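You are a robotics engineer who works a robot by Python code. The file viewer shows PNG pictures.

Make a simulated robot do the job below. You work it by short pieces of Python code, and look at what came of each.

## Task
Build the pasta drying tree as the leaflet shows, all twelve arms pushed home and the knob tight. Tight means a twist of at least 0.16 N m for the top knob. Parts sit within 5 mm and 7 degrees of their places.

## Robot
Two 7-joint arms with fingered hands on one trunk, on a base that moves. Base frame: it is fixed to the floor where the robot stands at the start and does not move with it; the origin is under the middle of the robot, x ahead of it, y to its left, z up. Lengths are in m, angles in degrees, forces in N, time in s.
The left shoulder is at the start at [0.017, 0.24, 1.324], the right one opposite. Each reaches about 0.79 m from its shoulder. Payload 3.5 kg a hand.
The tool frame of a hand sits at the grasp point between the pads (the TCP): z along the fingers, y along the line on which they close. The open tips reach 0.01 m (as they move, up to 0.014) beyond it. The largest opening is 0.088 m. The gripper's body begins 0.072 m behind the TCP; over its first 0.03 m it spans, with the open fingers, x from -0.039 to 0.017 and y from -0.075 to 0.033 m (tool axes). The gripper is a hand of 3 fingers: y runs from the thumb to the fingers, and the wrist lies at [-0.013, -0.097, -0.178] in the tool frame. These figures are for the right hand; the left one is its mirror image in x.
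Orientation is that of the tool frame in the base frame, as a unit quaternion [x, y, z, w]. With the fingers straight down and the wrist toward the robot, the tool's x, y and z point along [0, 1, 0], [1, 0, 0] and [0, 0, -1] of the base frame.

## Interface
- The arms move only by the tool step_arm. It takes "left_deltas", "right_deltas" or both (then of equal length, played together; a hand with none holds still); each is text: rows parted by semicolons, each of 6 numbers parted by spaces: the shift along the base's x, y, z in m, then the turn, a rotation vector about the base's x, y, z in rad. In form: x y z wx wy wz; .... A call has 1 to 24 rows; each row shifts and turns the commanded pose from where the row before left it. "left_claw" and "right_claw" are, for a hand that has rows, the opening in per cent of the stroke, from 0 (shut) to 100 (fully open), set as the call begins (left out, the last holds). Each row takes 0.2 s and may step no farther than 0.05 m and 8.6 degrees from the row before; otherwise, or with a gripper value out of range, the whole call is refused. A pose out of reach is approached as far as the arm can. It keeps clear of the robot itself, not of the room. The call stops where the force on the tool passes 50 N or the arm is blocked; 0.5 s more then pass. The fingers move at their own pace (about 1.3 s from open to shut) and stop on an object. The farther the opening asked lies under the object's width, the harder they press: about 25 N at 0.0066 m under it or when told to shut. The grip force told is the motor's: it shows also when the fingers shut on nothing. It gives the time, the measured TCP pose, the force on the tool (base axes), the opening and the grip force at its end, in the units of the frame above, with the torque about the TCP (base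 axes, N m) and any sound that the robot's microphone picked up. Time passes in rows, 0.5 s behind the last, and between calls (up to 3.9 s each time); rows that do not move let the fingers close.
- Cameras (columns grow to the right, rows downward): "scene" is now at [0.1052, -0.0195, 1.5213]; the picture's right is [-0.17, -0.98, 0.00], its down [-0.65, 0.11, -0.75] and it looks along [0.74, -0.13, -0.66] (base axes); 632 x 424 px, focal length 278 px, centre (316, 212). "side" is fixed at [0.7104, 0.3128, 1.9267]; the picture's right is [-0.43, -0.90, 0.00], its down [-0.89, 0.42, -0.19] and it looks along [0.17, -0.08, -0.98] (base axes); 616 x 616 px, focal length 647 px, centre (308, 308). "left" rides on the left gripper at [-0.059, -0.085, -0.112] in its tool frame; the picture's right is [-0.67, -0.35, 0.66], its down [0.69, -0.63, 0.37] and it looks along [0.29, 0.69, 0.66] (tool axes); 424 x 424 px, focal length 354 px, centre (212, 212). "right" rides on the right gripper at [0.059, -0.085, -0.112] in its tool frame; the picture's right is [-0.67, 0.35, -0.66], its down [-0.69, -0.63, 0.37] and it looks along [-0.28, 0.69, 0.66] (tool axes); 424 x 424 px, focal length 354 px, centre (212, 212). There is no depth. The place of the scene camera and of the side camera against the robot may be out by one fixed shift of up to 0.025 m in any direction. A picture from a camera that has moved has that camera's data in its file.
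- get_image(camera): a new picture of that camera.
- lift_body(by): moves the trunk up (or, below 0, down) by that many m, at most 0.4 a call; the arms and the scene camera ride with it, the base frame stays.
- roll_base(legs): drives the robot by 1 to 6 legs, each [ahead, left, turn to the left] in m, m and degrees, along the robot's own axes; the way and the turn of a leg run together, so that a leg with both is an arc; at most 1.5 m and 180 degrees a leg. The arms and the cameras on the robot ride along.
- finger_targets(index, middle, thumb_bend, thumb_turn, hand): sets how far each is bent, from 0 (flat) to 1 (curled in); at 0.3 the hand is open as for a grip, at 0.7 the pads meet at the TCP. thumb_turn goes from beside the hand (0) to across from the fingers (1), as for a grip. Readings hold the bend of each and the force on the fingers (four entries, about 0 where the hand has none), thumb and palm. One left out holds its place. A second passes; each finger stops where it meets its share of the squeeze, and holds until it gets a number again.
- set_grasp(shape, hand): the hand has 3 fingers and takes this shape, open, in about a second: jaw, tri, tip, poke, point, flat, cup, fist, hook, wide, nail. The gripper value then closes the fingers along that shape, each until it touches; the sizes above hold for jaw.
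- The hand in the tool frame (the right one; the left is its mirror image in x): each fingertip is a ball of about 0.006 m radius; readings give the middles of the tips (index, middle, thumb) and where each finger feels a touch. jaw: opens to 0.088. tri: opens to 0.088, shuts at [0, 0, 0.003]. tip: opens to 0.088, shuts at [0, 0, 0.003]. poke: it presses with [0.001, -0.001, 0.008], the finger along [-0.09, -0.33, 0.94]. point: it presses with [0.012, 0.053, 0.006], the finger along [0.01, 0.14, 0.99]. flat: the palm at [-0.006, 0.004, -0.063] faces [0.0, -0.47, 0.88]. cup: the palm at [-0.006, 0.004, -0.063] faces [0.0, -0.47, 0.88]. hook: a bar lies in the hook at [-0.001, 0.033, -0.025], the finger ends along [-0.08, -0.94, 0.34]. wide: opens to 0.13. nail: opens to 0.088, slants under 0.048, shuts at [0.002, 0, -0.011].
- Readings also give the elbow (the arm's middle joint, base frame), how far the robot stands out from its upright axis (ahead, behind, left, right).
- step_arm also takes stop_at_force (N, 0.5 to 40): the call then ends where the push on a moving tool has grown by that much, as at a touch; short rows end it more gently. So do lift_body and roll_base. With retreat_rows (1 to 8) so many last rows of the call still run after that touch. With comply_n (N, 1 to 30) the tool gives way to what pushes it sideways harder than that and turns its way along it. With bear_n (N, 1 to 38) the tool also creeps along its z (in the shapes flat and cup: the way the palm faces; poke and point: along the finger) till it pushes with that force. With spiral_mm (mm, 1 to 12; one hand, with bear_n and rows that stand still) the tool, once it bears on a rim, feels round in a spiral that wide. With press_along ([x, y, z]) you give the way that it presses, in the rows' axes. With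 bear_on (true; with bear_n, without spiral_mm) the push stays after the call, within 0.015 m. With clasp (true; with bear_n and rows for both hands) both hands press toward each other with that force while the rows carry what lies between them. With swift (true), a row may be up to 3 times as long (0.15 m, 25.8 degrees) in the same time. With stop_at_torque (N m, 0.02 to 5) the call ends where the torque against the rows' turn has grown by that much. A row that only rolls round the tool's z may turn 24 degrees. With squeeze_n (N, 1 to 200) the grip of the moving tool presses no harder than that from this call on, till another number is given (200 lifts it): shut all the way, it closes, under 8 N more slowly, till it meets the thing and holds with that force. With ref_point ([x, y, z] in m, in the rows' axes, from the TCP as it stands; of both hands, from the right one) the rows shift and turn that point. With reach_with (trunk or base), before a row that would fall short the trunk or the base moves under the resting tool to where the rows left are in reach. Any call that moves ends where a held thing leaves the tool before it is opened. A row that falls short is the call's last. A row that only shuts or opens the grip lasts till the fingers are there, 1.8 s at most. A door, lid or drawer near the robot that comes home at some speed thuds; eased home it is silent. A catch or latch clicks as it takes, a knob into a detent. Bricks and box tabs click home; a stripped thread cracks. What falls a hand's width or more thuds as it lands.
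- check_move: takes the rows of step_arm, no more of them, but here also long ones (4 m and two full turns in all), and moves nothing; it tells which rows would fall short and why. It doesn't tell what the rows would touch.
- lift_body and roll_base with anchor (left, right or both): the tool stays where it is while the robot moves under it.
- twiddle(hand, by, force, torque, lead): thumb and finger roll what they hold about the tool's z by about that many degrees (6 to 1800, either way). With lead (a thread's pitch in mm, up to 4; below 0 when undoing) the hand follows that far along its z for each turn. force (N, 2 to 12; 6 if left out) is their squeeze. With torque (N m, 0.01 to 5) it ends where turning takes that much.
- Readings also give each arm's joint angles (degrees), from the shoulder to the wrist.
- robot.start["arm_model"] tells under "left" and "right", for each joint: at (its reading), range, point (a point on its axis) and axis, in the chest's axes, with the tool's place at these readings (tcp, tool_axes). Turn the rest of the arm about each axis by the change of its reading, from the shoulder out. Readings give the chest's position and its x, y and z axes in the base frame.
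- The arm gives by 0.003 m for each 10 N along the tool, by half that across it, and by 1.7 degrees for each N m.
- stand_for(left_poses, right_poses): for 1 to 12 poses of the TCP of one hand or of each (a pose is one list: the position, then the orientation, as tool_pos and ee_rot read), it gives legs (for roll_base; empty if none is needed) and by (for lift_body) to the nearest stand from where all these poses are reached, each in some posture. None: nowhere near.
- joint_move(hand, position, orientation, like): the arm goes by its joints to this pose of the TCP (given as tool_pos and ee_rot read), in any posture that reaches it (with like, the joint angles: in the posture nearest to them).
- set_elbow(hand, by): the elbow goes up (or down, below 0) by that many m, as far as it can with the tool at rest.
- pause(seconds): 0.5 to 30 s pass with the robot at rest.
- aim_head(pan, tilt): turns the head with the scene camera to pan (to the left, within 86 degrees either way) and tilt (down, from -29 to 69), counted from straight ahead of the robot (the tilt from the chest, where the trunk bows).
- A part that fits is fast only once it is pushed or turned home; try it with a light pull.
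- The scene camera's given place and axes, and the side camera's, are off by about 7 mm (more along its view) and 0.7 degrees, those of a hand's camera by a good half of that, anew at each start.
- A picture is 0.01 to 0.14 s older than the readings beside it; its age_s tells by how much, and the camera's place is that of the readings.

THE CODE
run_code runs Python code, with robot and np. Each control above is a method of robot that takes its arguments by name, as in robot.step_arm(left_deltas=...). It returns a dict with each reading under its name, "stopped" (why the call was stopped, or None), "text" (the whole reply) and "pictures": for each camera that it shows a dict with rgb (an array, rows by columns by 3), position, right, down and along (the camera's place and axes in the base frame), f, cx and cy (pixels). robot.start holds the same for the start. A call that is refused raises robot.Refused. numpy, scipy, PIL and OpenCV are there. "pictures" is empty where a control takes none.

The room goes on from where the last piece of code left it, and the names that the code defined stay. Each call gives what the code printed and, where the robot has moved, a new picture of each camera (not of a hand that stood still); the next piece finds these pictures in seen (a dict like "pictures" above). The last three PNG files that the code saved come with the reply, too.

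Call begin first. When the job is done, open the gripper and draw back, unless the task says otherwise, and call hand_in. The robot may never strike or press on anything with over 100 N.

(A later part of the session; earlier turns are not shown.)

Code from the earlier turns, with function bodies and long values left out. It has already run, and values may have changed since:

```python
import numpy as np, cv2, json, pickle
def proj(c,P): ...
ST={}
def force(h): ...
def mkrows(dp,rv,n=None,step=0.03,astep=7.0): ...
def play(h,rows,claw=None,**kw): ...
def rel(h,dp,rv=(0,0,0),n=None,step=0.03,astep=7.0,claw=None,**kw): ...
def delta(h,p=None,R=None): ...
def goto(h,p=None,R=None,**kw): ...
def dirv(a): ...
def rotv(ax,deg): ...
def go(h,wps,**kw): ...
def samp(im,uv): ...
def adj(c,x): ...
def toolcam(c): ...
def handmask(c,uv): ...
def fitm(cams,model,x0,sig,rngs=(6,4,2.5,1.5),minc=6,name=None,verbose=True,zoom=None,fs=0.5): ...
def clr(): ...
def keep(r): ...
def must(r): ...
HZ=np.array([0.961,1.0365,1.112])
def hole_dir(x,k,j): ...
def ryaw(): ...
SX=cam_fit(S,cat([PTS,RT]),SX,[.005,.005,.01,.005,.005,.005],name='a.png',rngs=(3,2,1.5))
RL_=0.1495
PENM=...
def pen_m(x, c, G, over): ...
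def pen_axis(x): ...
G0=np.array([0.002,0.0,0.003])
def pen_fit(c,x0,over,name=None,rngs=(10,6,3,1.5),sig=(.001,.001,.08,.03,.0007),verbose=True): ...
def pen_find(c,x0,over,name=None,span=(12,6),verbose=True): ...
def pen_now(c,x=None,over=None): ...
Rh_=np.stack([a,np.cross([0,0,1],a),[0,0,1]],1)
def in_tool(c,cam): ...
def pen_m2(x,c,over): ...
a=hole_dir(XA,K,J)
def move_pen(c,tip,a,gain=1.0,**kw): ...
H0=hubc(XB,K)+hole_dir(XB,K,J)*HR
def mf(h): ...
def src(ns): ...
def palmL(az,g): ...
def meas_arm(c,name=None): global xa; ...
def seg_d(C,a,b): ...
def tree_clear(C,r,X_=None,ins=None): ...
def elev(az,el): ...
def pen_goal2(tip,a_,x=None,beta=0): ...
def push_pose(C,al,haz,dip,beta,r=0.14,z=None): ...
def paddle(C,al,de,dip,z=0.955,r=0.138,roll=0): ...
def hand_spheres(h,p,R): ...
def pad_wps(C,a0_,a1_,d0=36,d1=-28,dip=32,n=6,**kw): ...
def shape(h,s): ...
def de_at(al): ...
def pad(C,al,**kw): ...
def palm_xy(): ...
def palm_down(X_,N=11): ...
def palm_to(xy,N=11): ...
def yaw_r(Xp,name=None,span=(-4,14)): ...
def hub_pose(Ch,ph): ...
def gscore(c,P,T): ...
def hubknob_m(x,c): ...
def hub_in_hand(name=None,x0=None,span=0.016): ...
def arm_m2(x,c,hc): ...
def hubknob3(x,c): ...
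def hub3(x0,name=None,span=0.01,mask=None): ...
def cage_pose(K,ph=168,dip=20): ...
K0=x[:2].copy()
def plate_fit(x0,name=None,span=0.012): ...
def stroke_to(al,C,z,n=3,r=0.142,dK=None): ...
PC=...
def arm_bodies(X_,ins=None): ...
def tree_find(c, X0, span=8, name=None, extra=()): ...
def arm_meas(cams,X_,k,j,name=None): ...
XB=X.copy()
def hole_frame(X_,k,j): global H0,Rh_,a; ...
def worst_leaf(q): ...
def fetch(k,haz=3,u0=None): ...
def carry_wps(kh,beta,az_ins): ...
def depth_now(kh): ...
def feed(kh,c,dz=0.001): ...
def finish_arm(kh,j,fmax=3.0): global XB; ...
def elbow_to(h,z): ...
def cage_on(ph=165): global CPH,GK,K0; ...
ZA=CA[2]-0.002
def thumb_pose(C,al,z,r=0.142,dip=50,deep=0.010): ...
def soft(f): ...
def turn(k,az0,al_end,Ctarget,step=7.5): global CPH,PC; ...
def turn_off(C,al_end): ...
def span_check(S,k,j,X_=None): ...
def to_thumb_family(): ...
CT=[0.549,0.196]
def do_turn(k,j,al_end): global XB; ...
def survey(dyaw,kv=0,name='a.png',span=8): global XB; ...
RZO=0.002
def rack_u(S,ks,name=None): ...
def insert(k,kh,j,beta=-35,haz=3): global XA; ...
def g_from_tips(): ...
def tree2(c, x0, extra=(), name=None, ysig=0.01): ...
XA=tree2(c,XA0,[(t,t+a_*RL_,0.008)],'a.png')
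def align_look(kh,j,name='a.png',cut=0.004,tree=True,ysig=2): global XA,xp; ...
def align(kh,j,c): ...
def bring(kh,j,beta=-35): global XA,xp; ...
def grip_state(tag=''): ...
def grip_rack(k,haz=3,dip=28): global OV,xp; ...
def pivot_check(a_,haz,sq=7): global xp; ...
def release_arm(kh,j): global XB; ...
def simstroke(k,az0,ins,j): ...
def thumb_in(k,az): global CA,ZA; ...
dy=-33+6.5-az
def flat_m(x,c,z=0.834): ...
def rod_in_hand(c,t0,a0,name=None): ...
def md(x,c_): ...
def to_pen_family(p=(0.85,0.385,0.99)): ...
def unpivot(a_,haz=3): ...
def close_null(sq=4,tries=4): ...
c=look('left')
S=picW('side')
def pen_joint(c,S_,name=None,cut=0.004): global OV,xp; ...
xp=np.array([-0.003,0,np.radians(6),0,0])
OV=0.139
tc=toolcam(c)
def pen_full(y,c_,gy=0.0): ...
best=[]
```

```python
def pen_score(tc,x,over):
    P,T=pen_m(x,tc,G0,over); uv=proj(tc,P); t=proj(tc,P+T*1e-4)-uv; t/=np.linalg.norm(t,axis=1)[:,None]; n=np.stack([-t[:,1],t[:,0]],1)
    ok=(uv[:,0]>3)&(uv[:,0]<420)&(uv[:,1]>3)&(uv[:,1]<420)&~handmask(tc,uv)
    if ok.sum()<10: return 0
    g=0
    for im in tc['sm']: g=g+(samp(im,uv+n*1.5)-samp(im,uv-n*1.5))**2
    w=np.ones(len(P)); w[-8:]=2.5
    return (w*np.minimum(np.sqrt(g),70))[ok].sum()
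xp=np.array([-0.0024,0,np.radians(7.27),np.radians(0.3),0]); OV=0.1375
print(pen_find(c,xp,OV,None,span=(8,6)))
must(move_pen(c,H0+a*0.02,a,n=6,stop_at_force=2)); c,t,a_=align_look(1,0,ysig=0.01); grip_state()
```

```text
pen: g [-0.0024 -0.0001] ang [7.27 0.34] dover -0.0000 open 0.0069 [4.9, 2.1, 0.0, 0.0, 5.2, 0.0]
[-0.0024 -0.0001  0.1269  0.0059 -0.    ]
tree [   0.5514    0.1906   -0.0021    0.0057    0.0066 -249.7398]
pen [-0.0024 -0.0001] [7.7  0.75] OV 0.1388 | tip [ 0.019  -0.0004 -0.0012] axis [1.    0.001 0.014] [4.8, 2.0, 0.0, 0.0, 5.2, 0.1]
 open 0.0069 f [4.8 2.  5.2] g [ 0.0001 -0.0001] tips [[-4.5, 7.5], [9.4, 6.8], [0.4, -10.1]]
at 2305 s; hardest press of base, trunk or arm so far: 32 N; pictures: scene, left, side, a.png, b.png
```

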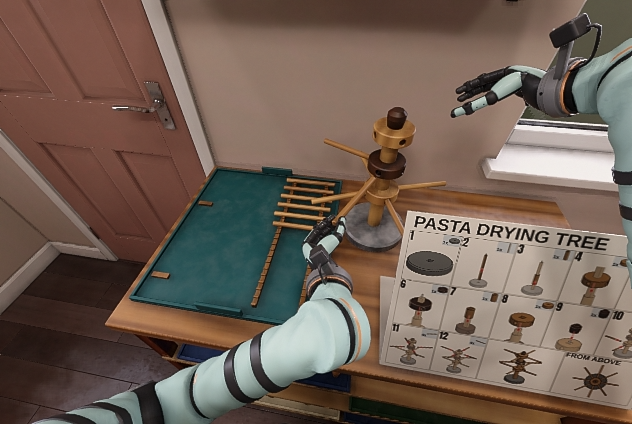

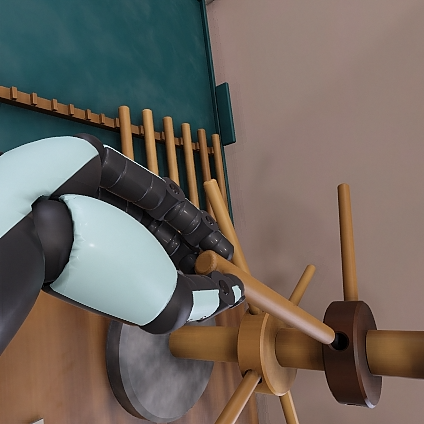

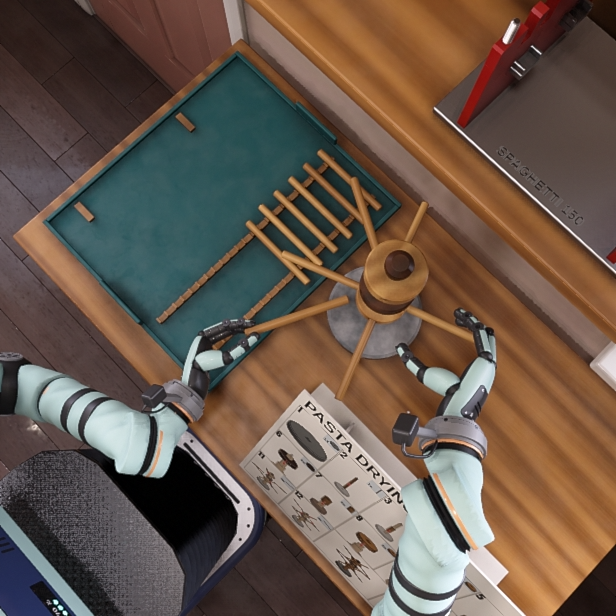

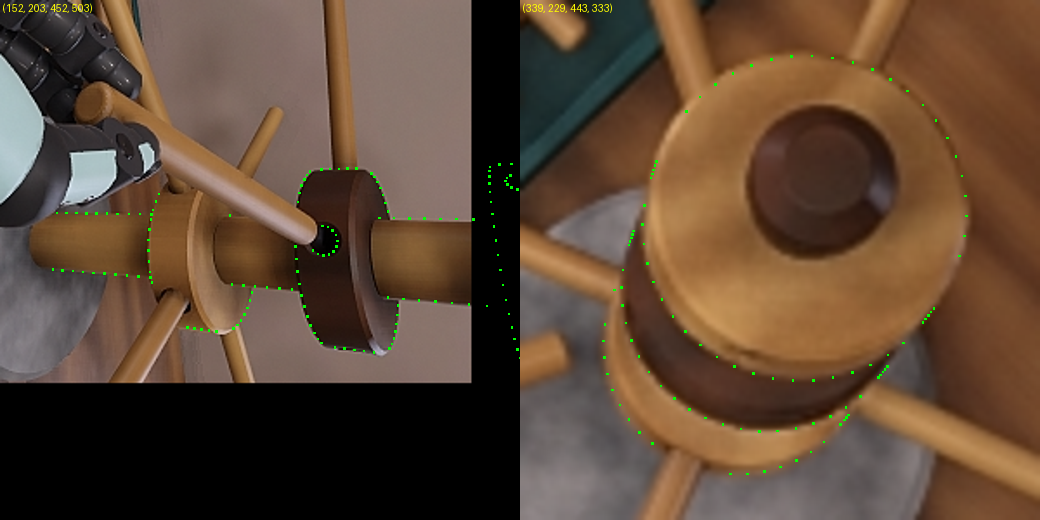

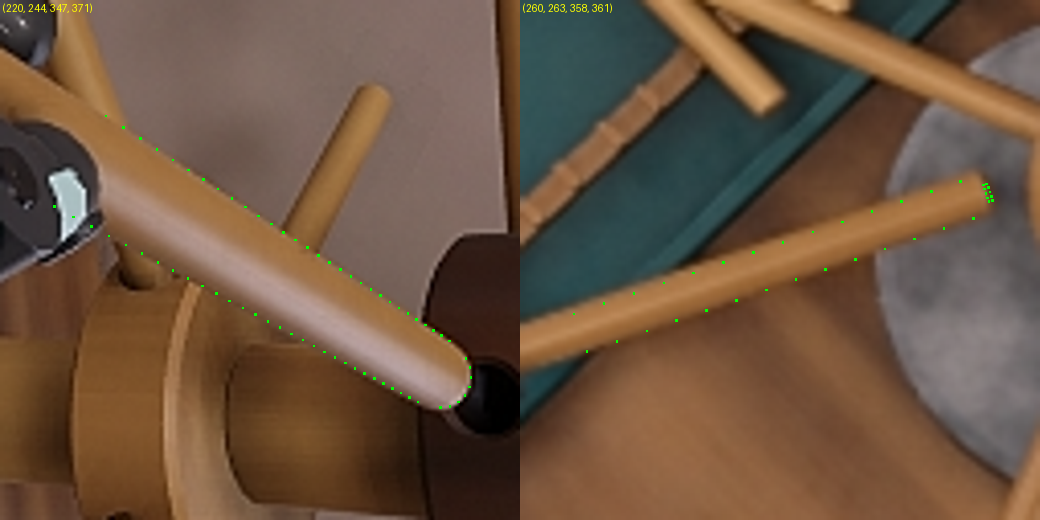

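```python
def feed2(kh,c,dz=0.001):
    must(move_pen(c,H0+a*0.004+[0,0,dz],a,n=3,stop_at_force=2))
    r=rel('left',-a*0.012,n=8,stop_at_force=1.8); dep,sh,c=depth_now(kh)
    assert not r['stopped'] and dep>0.0045, 'not entered'
    r=rel('left',-a*0.015,n=8,stop_at_force=1.8); dep,sh,c=depth_now(kh)
    for i in range(4):
        if sh[0]<-0.007: break
        r=rel('left',-a*0.004,n=4,stop_at_force=2); dep,sh,c=depth_now(kh)
        if r['stopped']: break
    return dep,sh,c
c=align(1,0,c); dep,sh,c=feed2(1,c)
```

```text
tree [   0.5508    0.1909   -0.0022    0.0086    0.0068 -249.7399]
pen [-0.0025 -0.0001] [8.39 2.14] OV 0.1501 | tip [ 0.0001 -0.0021 -0.004 ] axis [1.    0.015 0.02 ] [4.9, 2.0, 0.1, 0.0, 5.3, 0.0]
tree [   0.551     0.1907   -0.002     0.0078    0.0039 -249.74  ]
pen [-0.0025 -0.0001] [8.9  2.99] OV 0.1580 | tip [ 0.001  -0.0008 -0.0019] axis [1.    0.014 0.016] [4.8, 2.0, 0.0, 0.0, 5.3, 0.0]
tree [   0.5512    0.1905   -0.0027    0.0084    0.0048 -249.7402]
pen [-0.0024 -0.0005] [9.2  5.08] OV 0.1671 | tip [ 0.0004 -0.0047 -0.0041] axis [0.999 0.021 0.029] [4.6, 2.5, 0.0, 0.1, 5.5, 0.0]
depth 6.1 hub shift [-1.8  0.3  0.2] F [-0.2  0.1  0.2] [5.1, 2.6, 0.0, 0.0, 5.3, 0.0]
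depth 23.3 hub shift [-0.6  0.6 -0.3] F [ 0.9 -0.3 -0.2] [5.0, 3.0, 0.0, 0.0, 5.5, 0.1]
depth 26.2 hub shift [-1.1  1.2 -0.5] F [-0.3 -0.2 -0.4] [5.1, 3.0, 0.0, 0.0, 5.5, 0.0]
depth 27.9 hub shift [-4.8 -0.6  0.4] F [ 0.1 -1.  -0.1] [5.0, 2.9, 0.0, 0.0, 5.6, 0.1]
depth 26.6 hub shift [-8.8 -2.5 -0.1] F [-0.4 -0.6 -0.1] [5.5, 3.6, 0.0, 0.0, 5.5, 0.1]
at 2322 s; hardest press of base, trunk or arm so far: 32 N; pictures: scene, left, side, a.png, b.png
```

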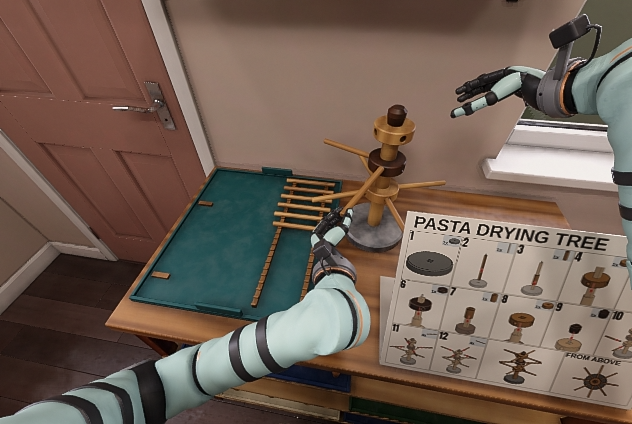

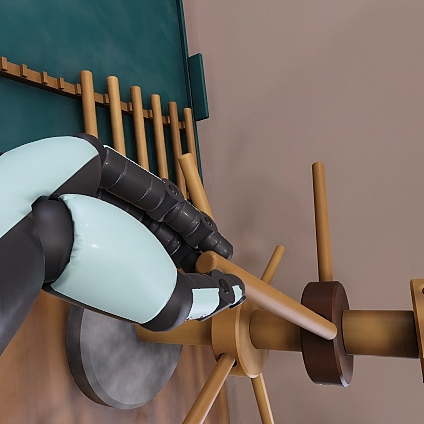

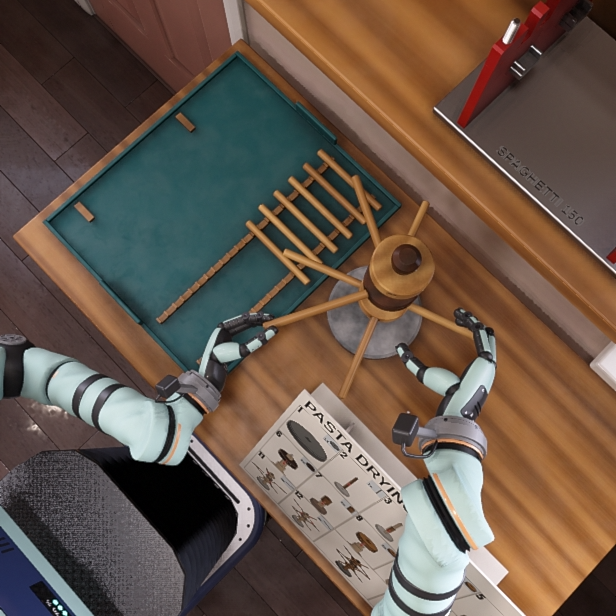

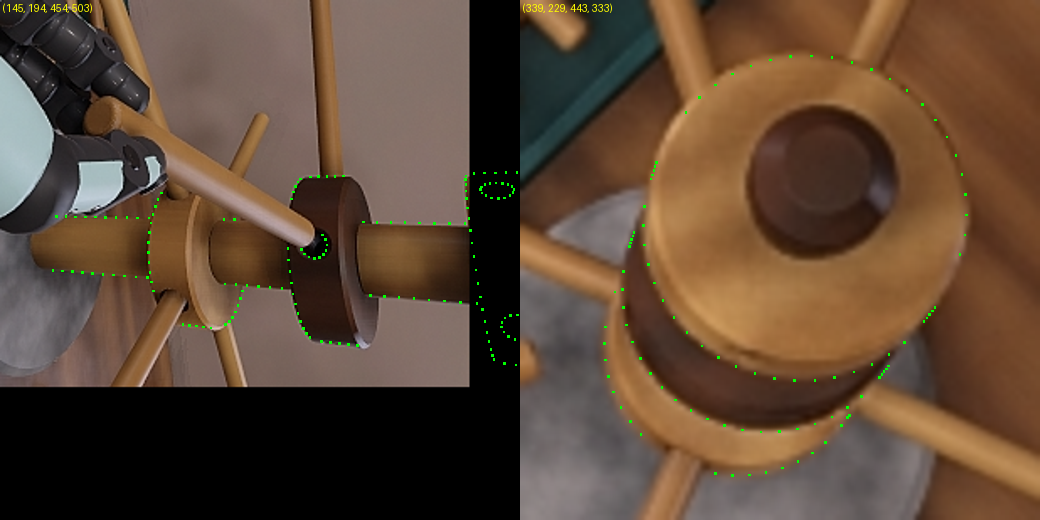

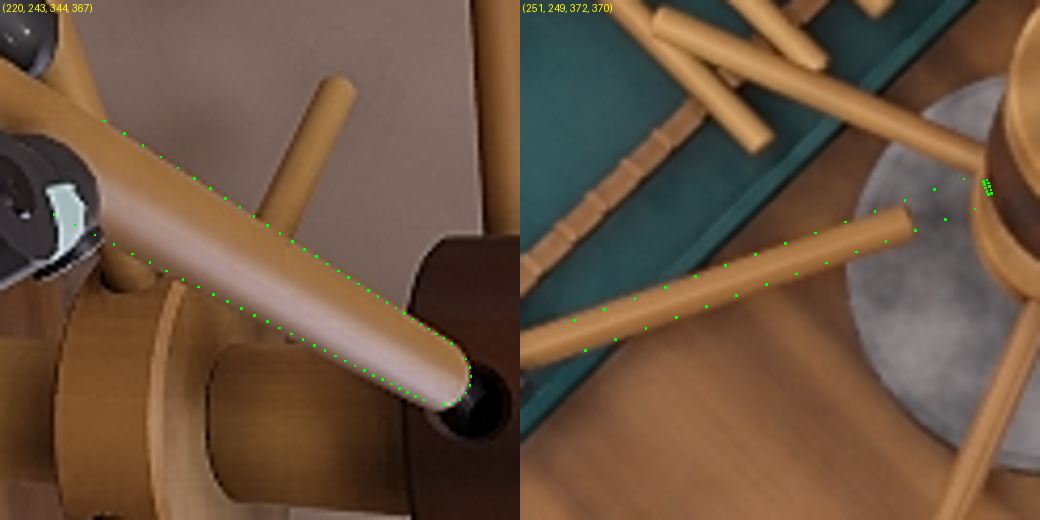

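```python
must(rel('left',a*0.024,n=10)); grip_state()
def pen_joint(c,S_,name=None,cut=0.004):
    global xp,OV
    tc=toolcam(c); tc['mask']=PENM; sc=in_tool(c,adj(S_,SX)); sc['lead']=True; sc['cut']=cut; sc.pop('mask',None); sc.pop('sm',None); tc.pop('sm',None)
    g0=g_from_tips(); gy=float(np.clip(g0[1],-0.001,0.001)); md=lambda y,c_: pen_m2(np.r_[y[0],gy,y[1:]],c_,OV); best=(-1,None)
    for gx in (g0[0]-0.003,g0[0]-0.0015,g0[0]):
        x1=pen_find(c,np.r_[gx,gy,xp[2:4],0],OV,None,span=(6,6),verbose=False); g=np.array([x1[0],gy])
        tp=G0+[x1[0],x1[1],0]+pen_axis(x1)*(OV+x1[4]); rd=(tp-tc['position']); rd/=np.linalg.norm(rd); s0=gscore(tc,*pen_m2(x1,tc,OV))
        for s in np.arange(-0.008,0.0081,0.001):
            v=tp+rd*s-(G0+[g[0],g[1],0]); L=np.linalg.norm(v); v/=L; y=np.array([g[0],np.arcsin(v[0]),np.arctan2(v[1],v[2]),L-OV])
            if not 0.1345<L<0.1425: continue
            sc_=gscore(sc,*md(y,sc))+s0
            if sc_>best[0]: best=(sc_,y)
    y=fitm([tc,sc],md,best[1],(.001,.03,.03,.003),rngs=(2.5,2,1.5),name=name,verbose=False)
    assert 0.132<OV+y[3]<0.144,OV+y[3]
    xp=np.r_[y[0],gy,y[1:3],0]; OV+=y[3]
    t,a_,g_=pen_now(c); print('pen',xp[:2].round(4),np.degrees(xp[2:4]).round(2),'OV %.4f'%OV,'| tip',(Rh_.T@(t-H0)).round(4),'axis',(Rh_.T@a_).round(3),ST['left_finger forces'])
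    return t,a_
xp=np.array([-0.0024,0,np.radians(7.5),np.radians(0.5),0]); OV=0.138
c,t,a_=align_look(1,0,ysig=2)
```

```text
open 0.0054 f [5.4 3.3 5.4] g [-0.0012  0.0002] tips [[-5.6, 8.4], [9.3, 6.3], [0.5, -10.3]]
tree [   0.5508    0.1903   -0.0023    0.007     0.0058 -250.5464]
pen [-0.0025  0.0002] [6.02 0.94] OV 0.1383 | tip [0.0183 0.0032 0.0121] axis [ 0.996 -0.011 -0.091] [5.5, 3.3, 0.0, 0.0, 5.5, 0.1]
at 2325 s; hardest press of base, trunk or arm so far: 32 N; pictures: scene, left, side, a.png, b.png
```

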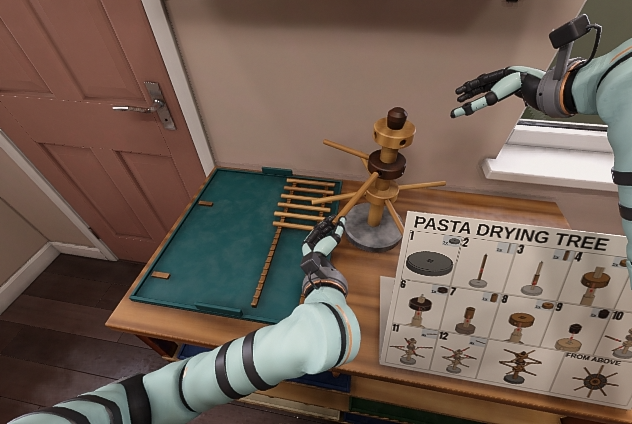

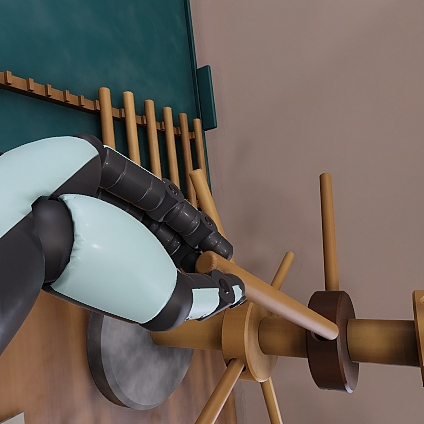

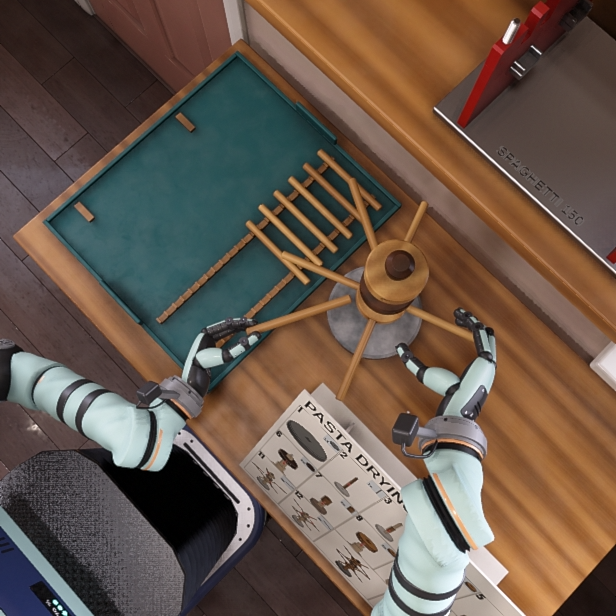

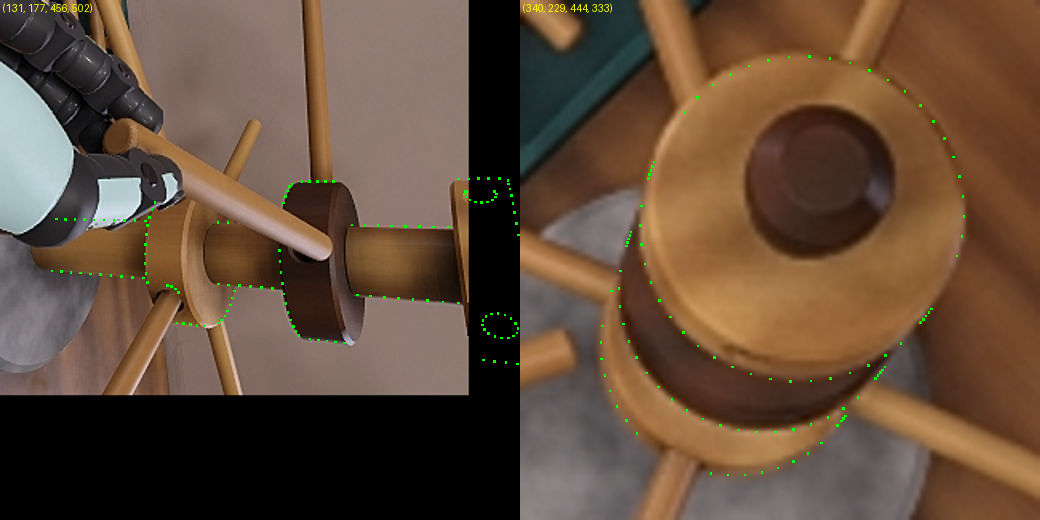

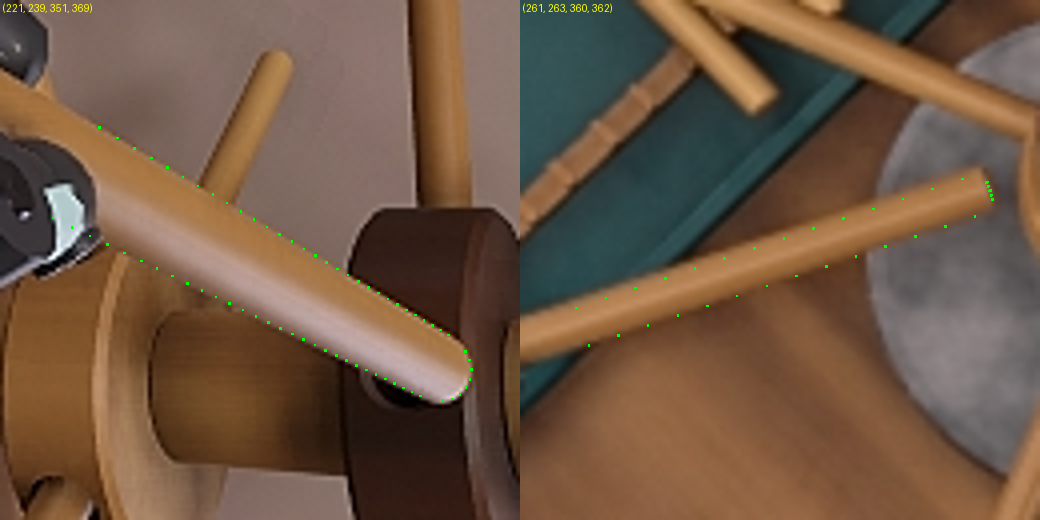

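```python
XA[5]=-250.0; hole_frame(XA,1,0)
c=align(1,0,c); grip_state()
```

```text
tree [   0.5512    0.1902   -0.0018    0.0053    0.0055 -249.9995]
pen [-0.0021  0.0004] [6.28 1.54] OV 0.1387 | tip [ 0.0101 -0.0005 -0.0018] axis [ 1.   -0.    0.01] [5.0, 3.4, 0.1, 0.0, 5.4, 0.0]
tree [   0.5503    0.1908   -0.0025    0.0065    0.0032 -249.9986]
pen [-0.0022  0.0004] [6.27 1.58] OV 0.1392 | tip [ 0.0082 -0.0003  0.0002] axis [ 1.    -0.    -0.002] [4.9, 3.4, 0.0, 0.0, 5.4, 0.0]
 open 0.0044 f [4.9 3.4 5.4] g [-0.0011  0.0004] tips [[-5.6, 8.4], [9.3, 6.3], [-0.2, -9.9]]
at 2329 s; hardest press of base, trunk or arm so far: 32 N; pictures: scene, left, side, a.png, b.png
```

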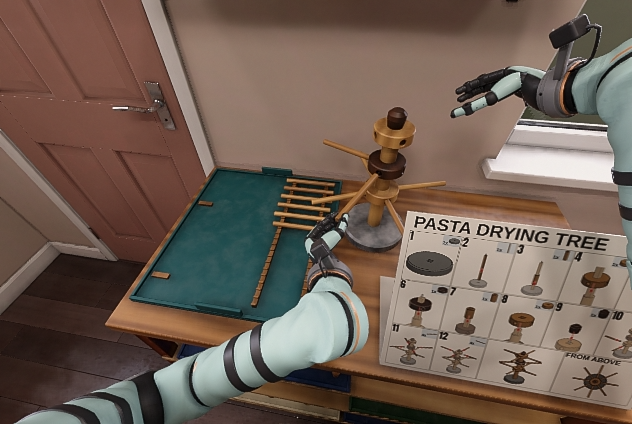

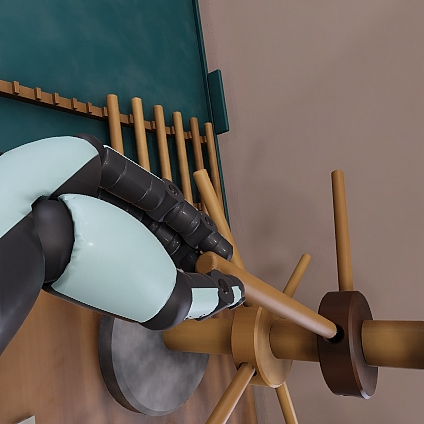

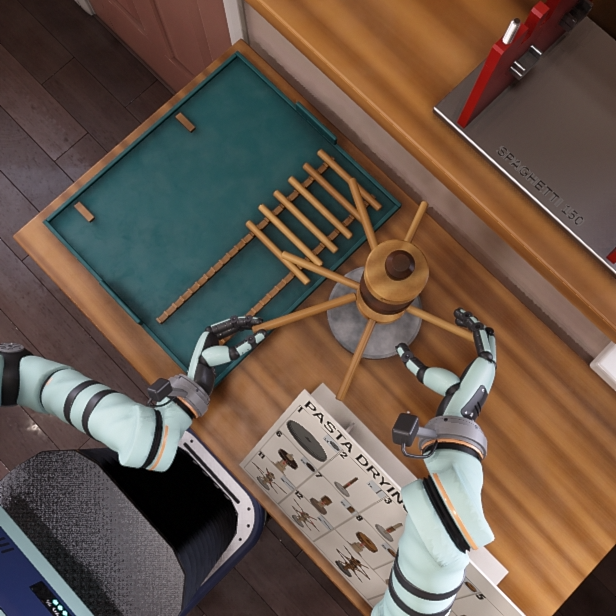

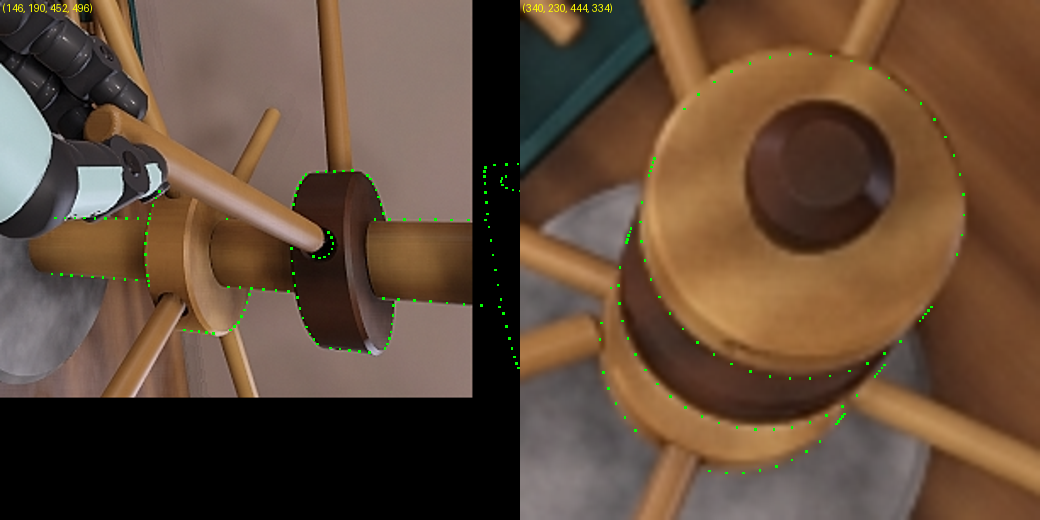

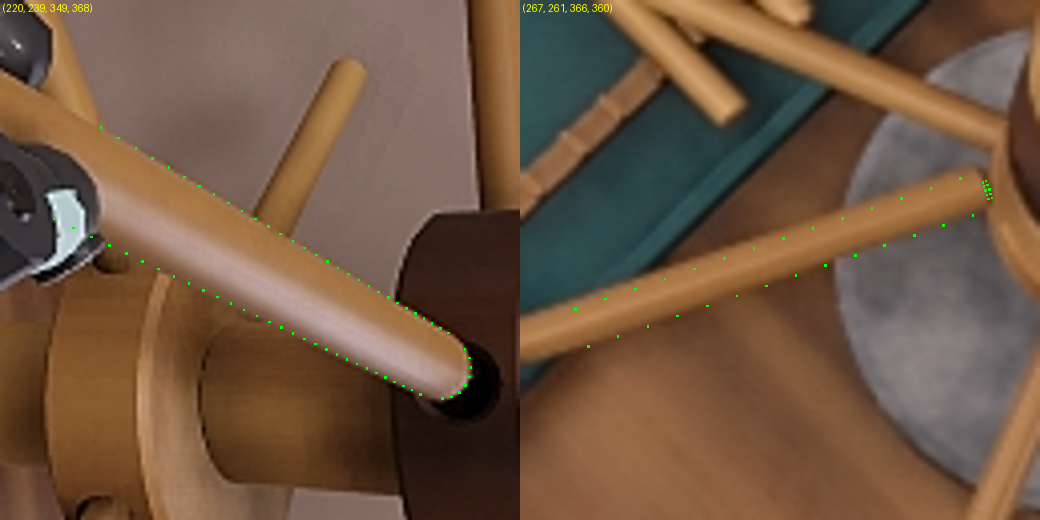

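```python
dep,sh,c=feed2(1,c,dz=0.0007)
```

```text
depth 8.5 hub shift [-0.3  0.6 -0.4] F [ 0.7  0.2 -1.1] [5.0, 2.8, 0.0, 0.0, 5.9, 0.0]
depth 23.0 hub shift [-0.   1.2  0.7] F [ 0.1 -0.1 -0.4] [4.6, 3.0, 0.1, 0.0, 5.5, 0.0]
depth 24.4 hub shift [-3.  -0.3  0.1] F [0.9 0.2 0. ] [4.9, 2.4, 0.1, 0.1, 5.6, 0.0]
depth 25.3 hub shift [-6.9 -1.3  1. ] F [1.5 1.1 0.7] [5.0, 2.2, 0.0, 0.0, 5.7, 0.1]
STOPPED: stopped in row 4 (left hand): the force on the tool changed by as much as was asked; the commanded pose now li
depth 25.5 hub shift [-8.5 -2.8  1.4] F [ 1.8 -0.2  2.7] [5.3, 2.1, 0.1, 0.0, 6.3, 0.1]
at 2340 s; hardest press of base, trunk or arm so far: 32 N; pictures: scene, left, side
```

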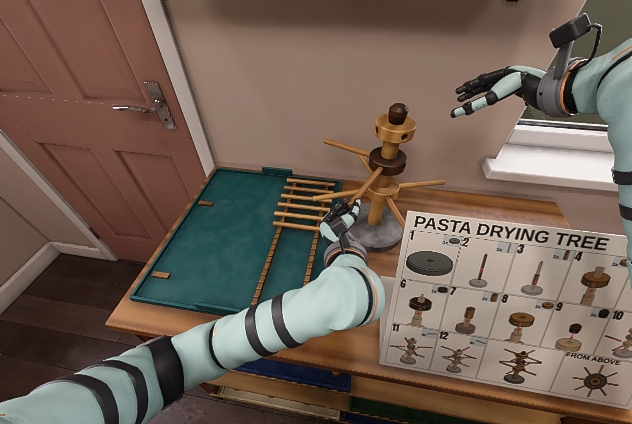

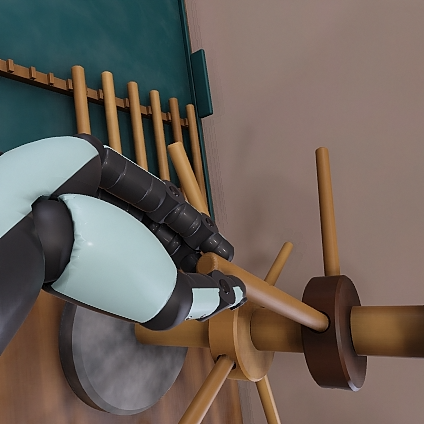

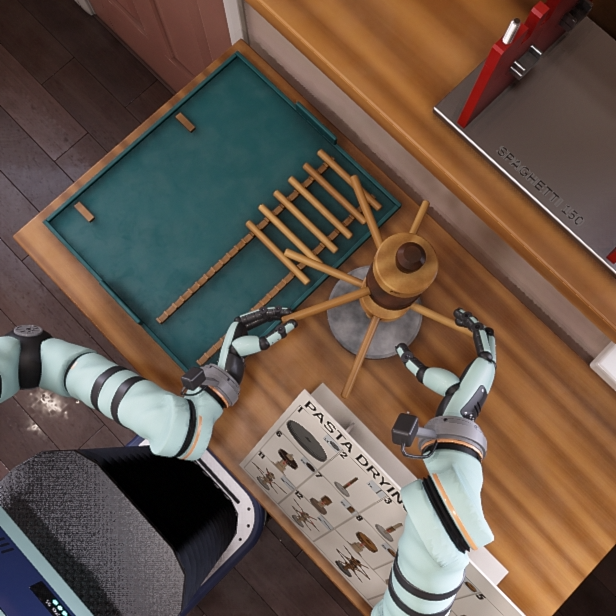

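```python
must(rel('left',a*(-sh[0]-0.0015),n=5))
c,S,x=release_arm(1,0); clr()
```

```text
tree [   0.5508    0.1899   -0.0024    0.0014   -0.0064 -249.9983]
arm 1 0 az-hole 1.7 el -2.3 r 0.1646
left {'counter': 0.113, 'wall': 0.361, 'shelf': 0.356, 'leaf': 0.095, 'tray': 0.138, 'post': 0.123} elbow [0.89 0.66 0.96]
right {'counter': 0.204, 'wall': 0.209, 'shelf': 0.133, 'leaf': 0.079, 'tray': 0.375, 'post': 0.068} elbow [0.23 0.54 1.08]
at 2348 s; hardest press of base, trunk or arm so far: 32 N; pictures: scene, left, side, a.png, b.png
```

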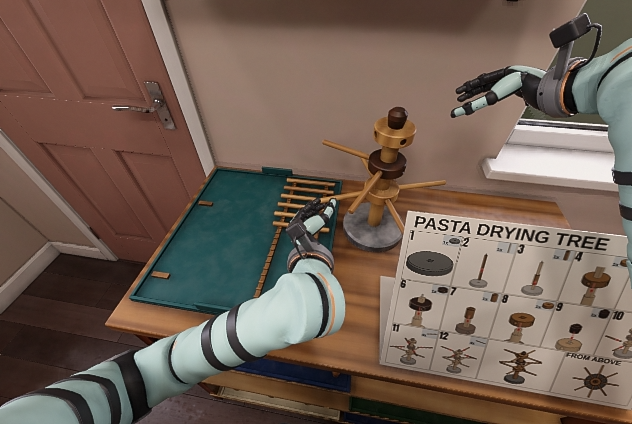

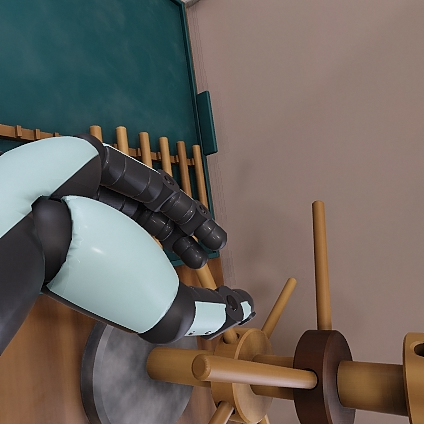

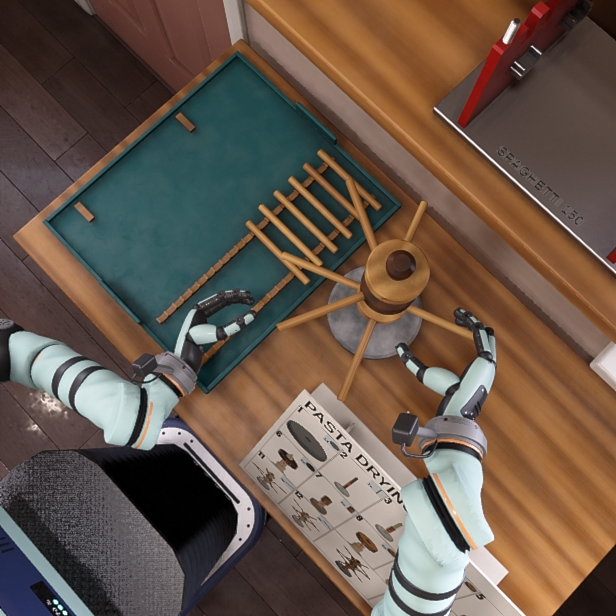

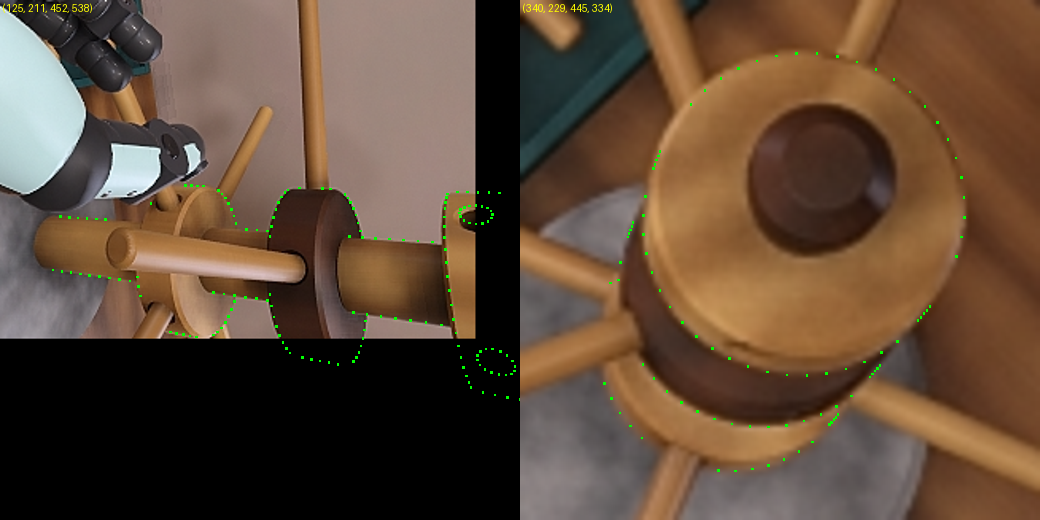

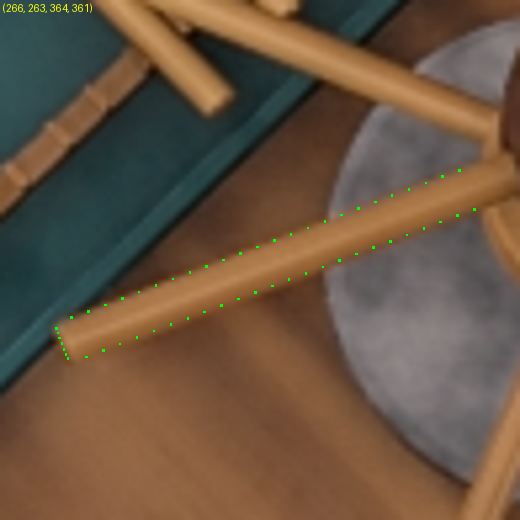

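```python
def do_turn(k,j,al_end,azoff=0.5):
    global XB
    d=hole_dir(XB,k,j); az=np.degrees(np.arctan2(d[1],d[0]))+azoff
    if ST['right_elbow'][2]<1.14: keep(robot.set_elbow(hand='right',by=float(1.17-ST['right_elbow'][2])))
    to_thumb_family(); cage_on(); thumb_in(k,az); C=turn(k,az,al_end,CT); turn_off(C,al_end)
    return al_end+6.5-az
XB[3:5]=0
dy=do_turn(1,0,-33,azoff=1.7); print(dy)
```

```text
[ 13.   79.2 -39.3 124.3 137.5   4.7   0.5] -> [25.9, 74.4, -42.7, 126.9, 48.8, -30.4, 100.5]
knob [-0.0011  0.0003  0.0037]
cage 0.0103 [0.4, 0.0, 0.0, 0.1, 0.0, 0.1]
left {'counter': 0.208, 'wall': 0.292, 'shelf': 0.231, 'leaf': 0.057, 'tray': 0.174, 'post': 0.045} elbow [0.94 0.51 1.16]
right {'counter': 0.213, 'wall': 0.161, 'shelf': 0.162, 'leaf': 0.026, 'tray': 0.282, 'post': -0.007} elbow [0.25 0.53 1.09]
[0.1, 0.0, 0.0, 0.0, 0.0, 0.0] [67.0, 37.7, -61.5, 107.7, 65.8, -98.8, 171.1]
plate [0.5496 0.1918] shift [-0.0006  0.0042]
63 L [0.  0.7 0.3] 0.4 R [ 0.3 -0.9  0. ] [0.6 0.  0.5 0. ] plate [0.5496 0.1918] q4 109.0
55 L [0.1 6.2 2.2] 7.2 R [-0.5 -5.1  2.7] [4.7 0.  0.7 0.1] plate [0.549  0.1916] q4 108.5
48 L [0.5 7.5 3.4] 8.7 R [ 0.1 -3.4  1.6] [3.9 0.1 2.5 0.1] plate [0.5488 0.1942] q4 107.0
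41 L [1.1 7.7 3.6] 8.7 R [ 1.2 -4.3  3.8] [5.4 0.  3.  0. ] plate [0.5519 0.192 ] q4 104.4
33 L [-0.1  7.4  2.2] 8.4 R [-0.  -4.8  2.9] [6.  0.  3.4 0. ] plate [0.55   0.1921] q4 101.5
26 L [-0.   6.5  1.5] 6.4 R [ 0.  -3.   1.2] [4.  0.  2.9 0. ] plate [0.5498 0.1952] q4 97.9
19 L [ 0.4  6.6 -0.5] 6.3 R [-0.8 -3.9  0.8] [5.  0.1 2.7 0. ] plate [0.5521 0.1929] q4 93.2
11 L [-0.   5.8 -0.6] 5.3 R [-1.1 -3.9 -0.1] [5.1 0.3 2.9 0. ] plate [0.5505 0.1943] q4 87.6
4 L [ 0.8  6.5 -0.7] 6.8 R [-0.7 -4.6  2.6] [4.6 0.8 1.4 0. ] plate [0.5514 0.192 ] q4 80.1
-4 L [ 0.8  7.8 -0.7] 7.6 R [-1.8 -5.5  4.9] [7.  1.  1.2 0.1] plate [0.5508 0.194 ] q4 72.3
-11 L [ 0.7  8.5 -0.1] 7.7 R [-1.  -5.5  6.5] [7.8 0.4 1.7 0. ] plate [0.5514 0.1937] q4 63.0
Traceback (most recent call last):
  File "code342", line 8, in <module>
    dy=do_turn(1,0,-33,azoff=1.7); print(dy)
  File "code342", line 5, in do_turn
    to_thumb_family(); cage_on(); thumb_in(k,az); C=turn(k,az,al_end,CT); turn_off(C,al_end)
                                                    ~~~~^^^^^^^^^^^^^^^^
  File "code278", line 29, in turn
    assert np.linalg.norm(FL)<11 and PC[0]<0.563 and np.linalg.norm(PC-Kc)<0.028 and FR[2]<5
           ^^^^^^^^^^^^^^^^^^^^^^^^^^^^^^^^^^^^^^^^^^^^^^^^^^^^^^^^^^^^^^^^^^^^^^^^^^^^^^^^^
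AssertionError
at 2412 s; hardest press of base, trunk or arm so far: 32 N; pictures: scene, right, left, side, c.png
```

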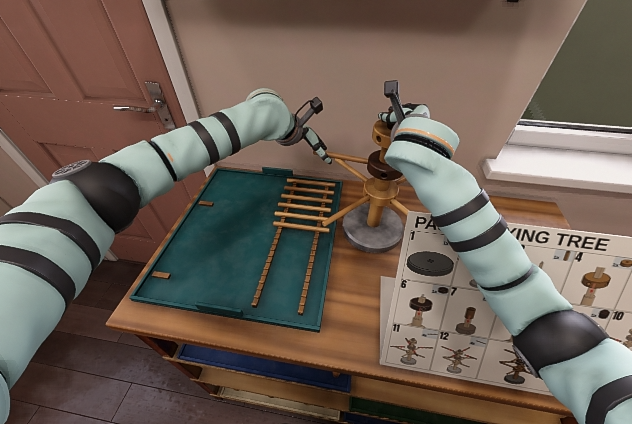

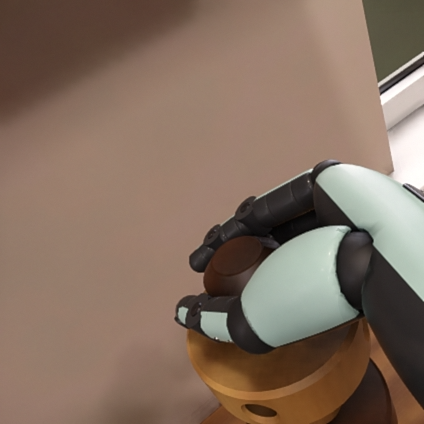

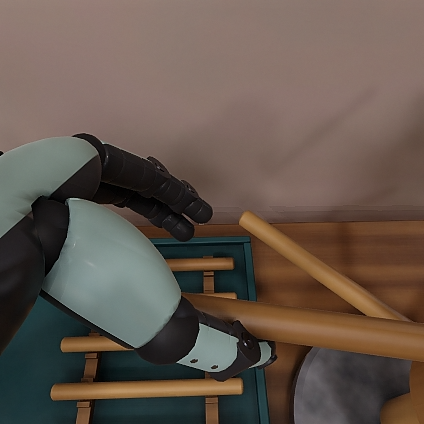

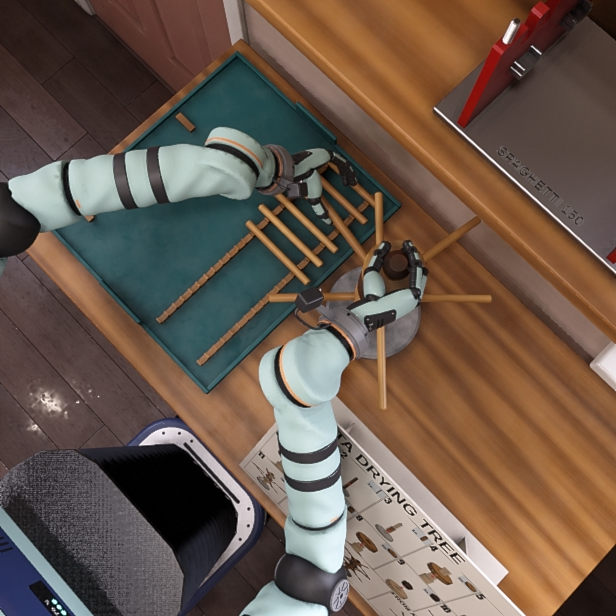

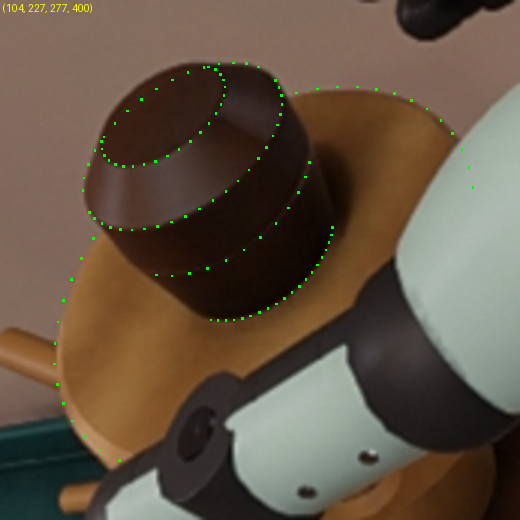

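```python
def turn(k,az0,al_end,Ctarget,step=7.5,al_from=None):
    global PC,CPH,RZO,dC_
    if al_from is None:
        PC=plate_fit(XB[:2]); dC_=np.clip(np.asarray(Ctarget)-PC,-0.014,0.014); print('plate',PC.round(4),'shift',dC_.round(4)); al_from=az0-4
    als=np.linspace(al_from,al_end,int(np.ceil((al_from-al_end)/step))+1); f=(HZ[k]-0.84)/0.31
    def thumb(C,al,n=3):
        p,R=thumb_pose(C,al,ZA,r=float(np.interp(al,[-33,66],[0.132,0.146])))
        def mv():
            dp,rv=delta('left',p,R); return play('left',mkrows(dp,rv,n=n)+[np.zeros(6)]*2,stop_at_force=12)
        soft(mv)
    for al in als:
        s=np.clip((az0-6-al)/55,0,1); Kc=K0+dC_*s-dirv(al-90)[:2]*0.003*s; CPH=float(np.interp(al,[-30,50],[118,165]))
        p,R=cage_pose(Kc,CPH); soft(lambda: goto('right',p,R,n=2,stop_at_force=7))
        C=PC*(1-f)+(Kc+dirv(al-90)[:2]*0.004)*f
        thumb(C,al)
        Rq=rotv([0,0,1],al); FL=Rq.T@mf('left'); FR=Rq.T@mf('right'); PC=plate_fit(PC,None,0.008); ff=np.array(ST['right_finger forces'])[[0,1,4,5]]
        print('%.0f'%al,'L',FL.round(1),ST['left_finger forces'][4],'R',FR.round(1),ff,'plate',PC.round(4),'RZO %.4f'%RZO)
        assert np.linalg.norm(FL)<12 and PC[0]<0.563 and np.linalg.norm(PC-Kc)<0.028 and -4<FR[2]<8
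        if al>al_end+1 and (FR[2]>2.8 or FR[2]<-2 or ff.sum()>9.5):
            thumb(C,al+5,2); RZO=float(np.clip(RZO-0.0005*(FR[2]-0.5),-0.003,0.003)); p,R=cage_pose(Kc,CPH); soft(lambda: goto('right',p,R,n=2,stop_at_force=7))
            print('   relief',force('right').round(1),np.array(ST['right_finger forces'])[[0,1,4,5]])
    return C
az=66.7; dC_=np.array([-0.0006,0.0042]); al=-11
f=(HZ[1]-0.84)/0.31; Kc=K0+dC_-dirv(al-90)[:2]*0.003; C=PC*(1-f)+(Kc+dirv(al-90)[:2]*0.004)*f
soft(lambda: go('left',[thumb_pose(C,al+6,ZA,r=0.135)],step=0.005)); print(force('left'),force('right'),ST['right_finger forces'])
RZO=-0.0005; p,R=cage_pose(Kc,CPH); soft(lambda: goto('right',p,R,n=3,stop_at_force=5)); print(force('right'),ST['right_finger forces'])
C=turn(1,az,-33,CT,al_from=-12)
```

```text
[-0.3171 -0.3153 -0.6   ] [-0.5377 -0.0301  4.9   ] [5.4, 0.0, 0.0, 0.0, 2.8, 0.0]
[ 0.8503 -1.2357  8.9   ] [5.4, 3.3, 0.0, 0.0, 3.4, 0.0]
-12 L [0.3 5.7 0.6] 7.3 R [ 1.2 -6.1  9. ] [8.4 3.4 2.1 0. ] plate [0.5513 0.1935] RZO -0.0005
Traceback (most recent call last):
  File "code343", line 27, in <module>
    C=turn(1,az,-33,CT,al_from=-12)
  File "code343", line 18, in turn
    assert np.linalg.norm(FL)<12 and PC[0]<0.563 and np.linalg.norm(PC-Kc)<0.028 and -4<FR[2]<8
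           ^^^^^^^^^^^^^^^^^^^^^^^^^^^^^^^^^^^^^^^^^^^^^^^^^^^^^^^^^^^^^^^^^^^^^^^^^^^^^^^^^^^^
AssertionError
at 2416 s; hardest press of base, trunk or arm so far: 32 N; pictures: scene, left, side
```

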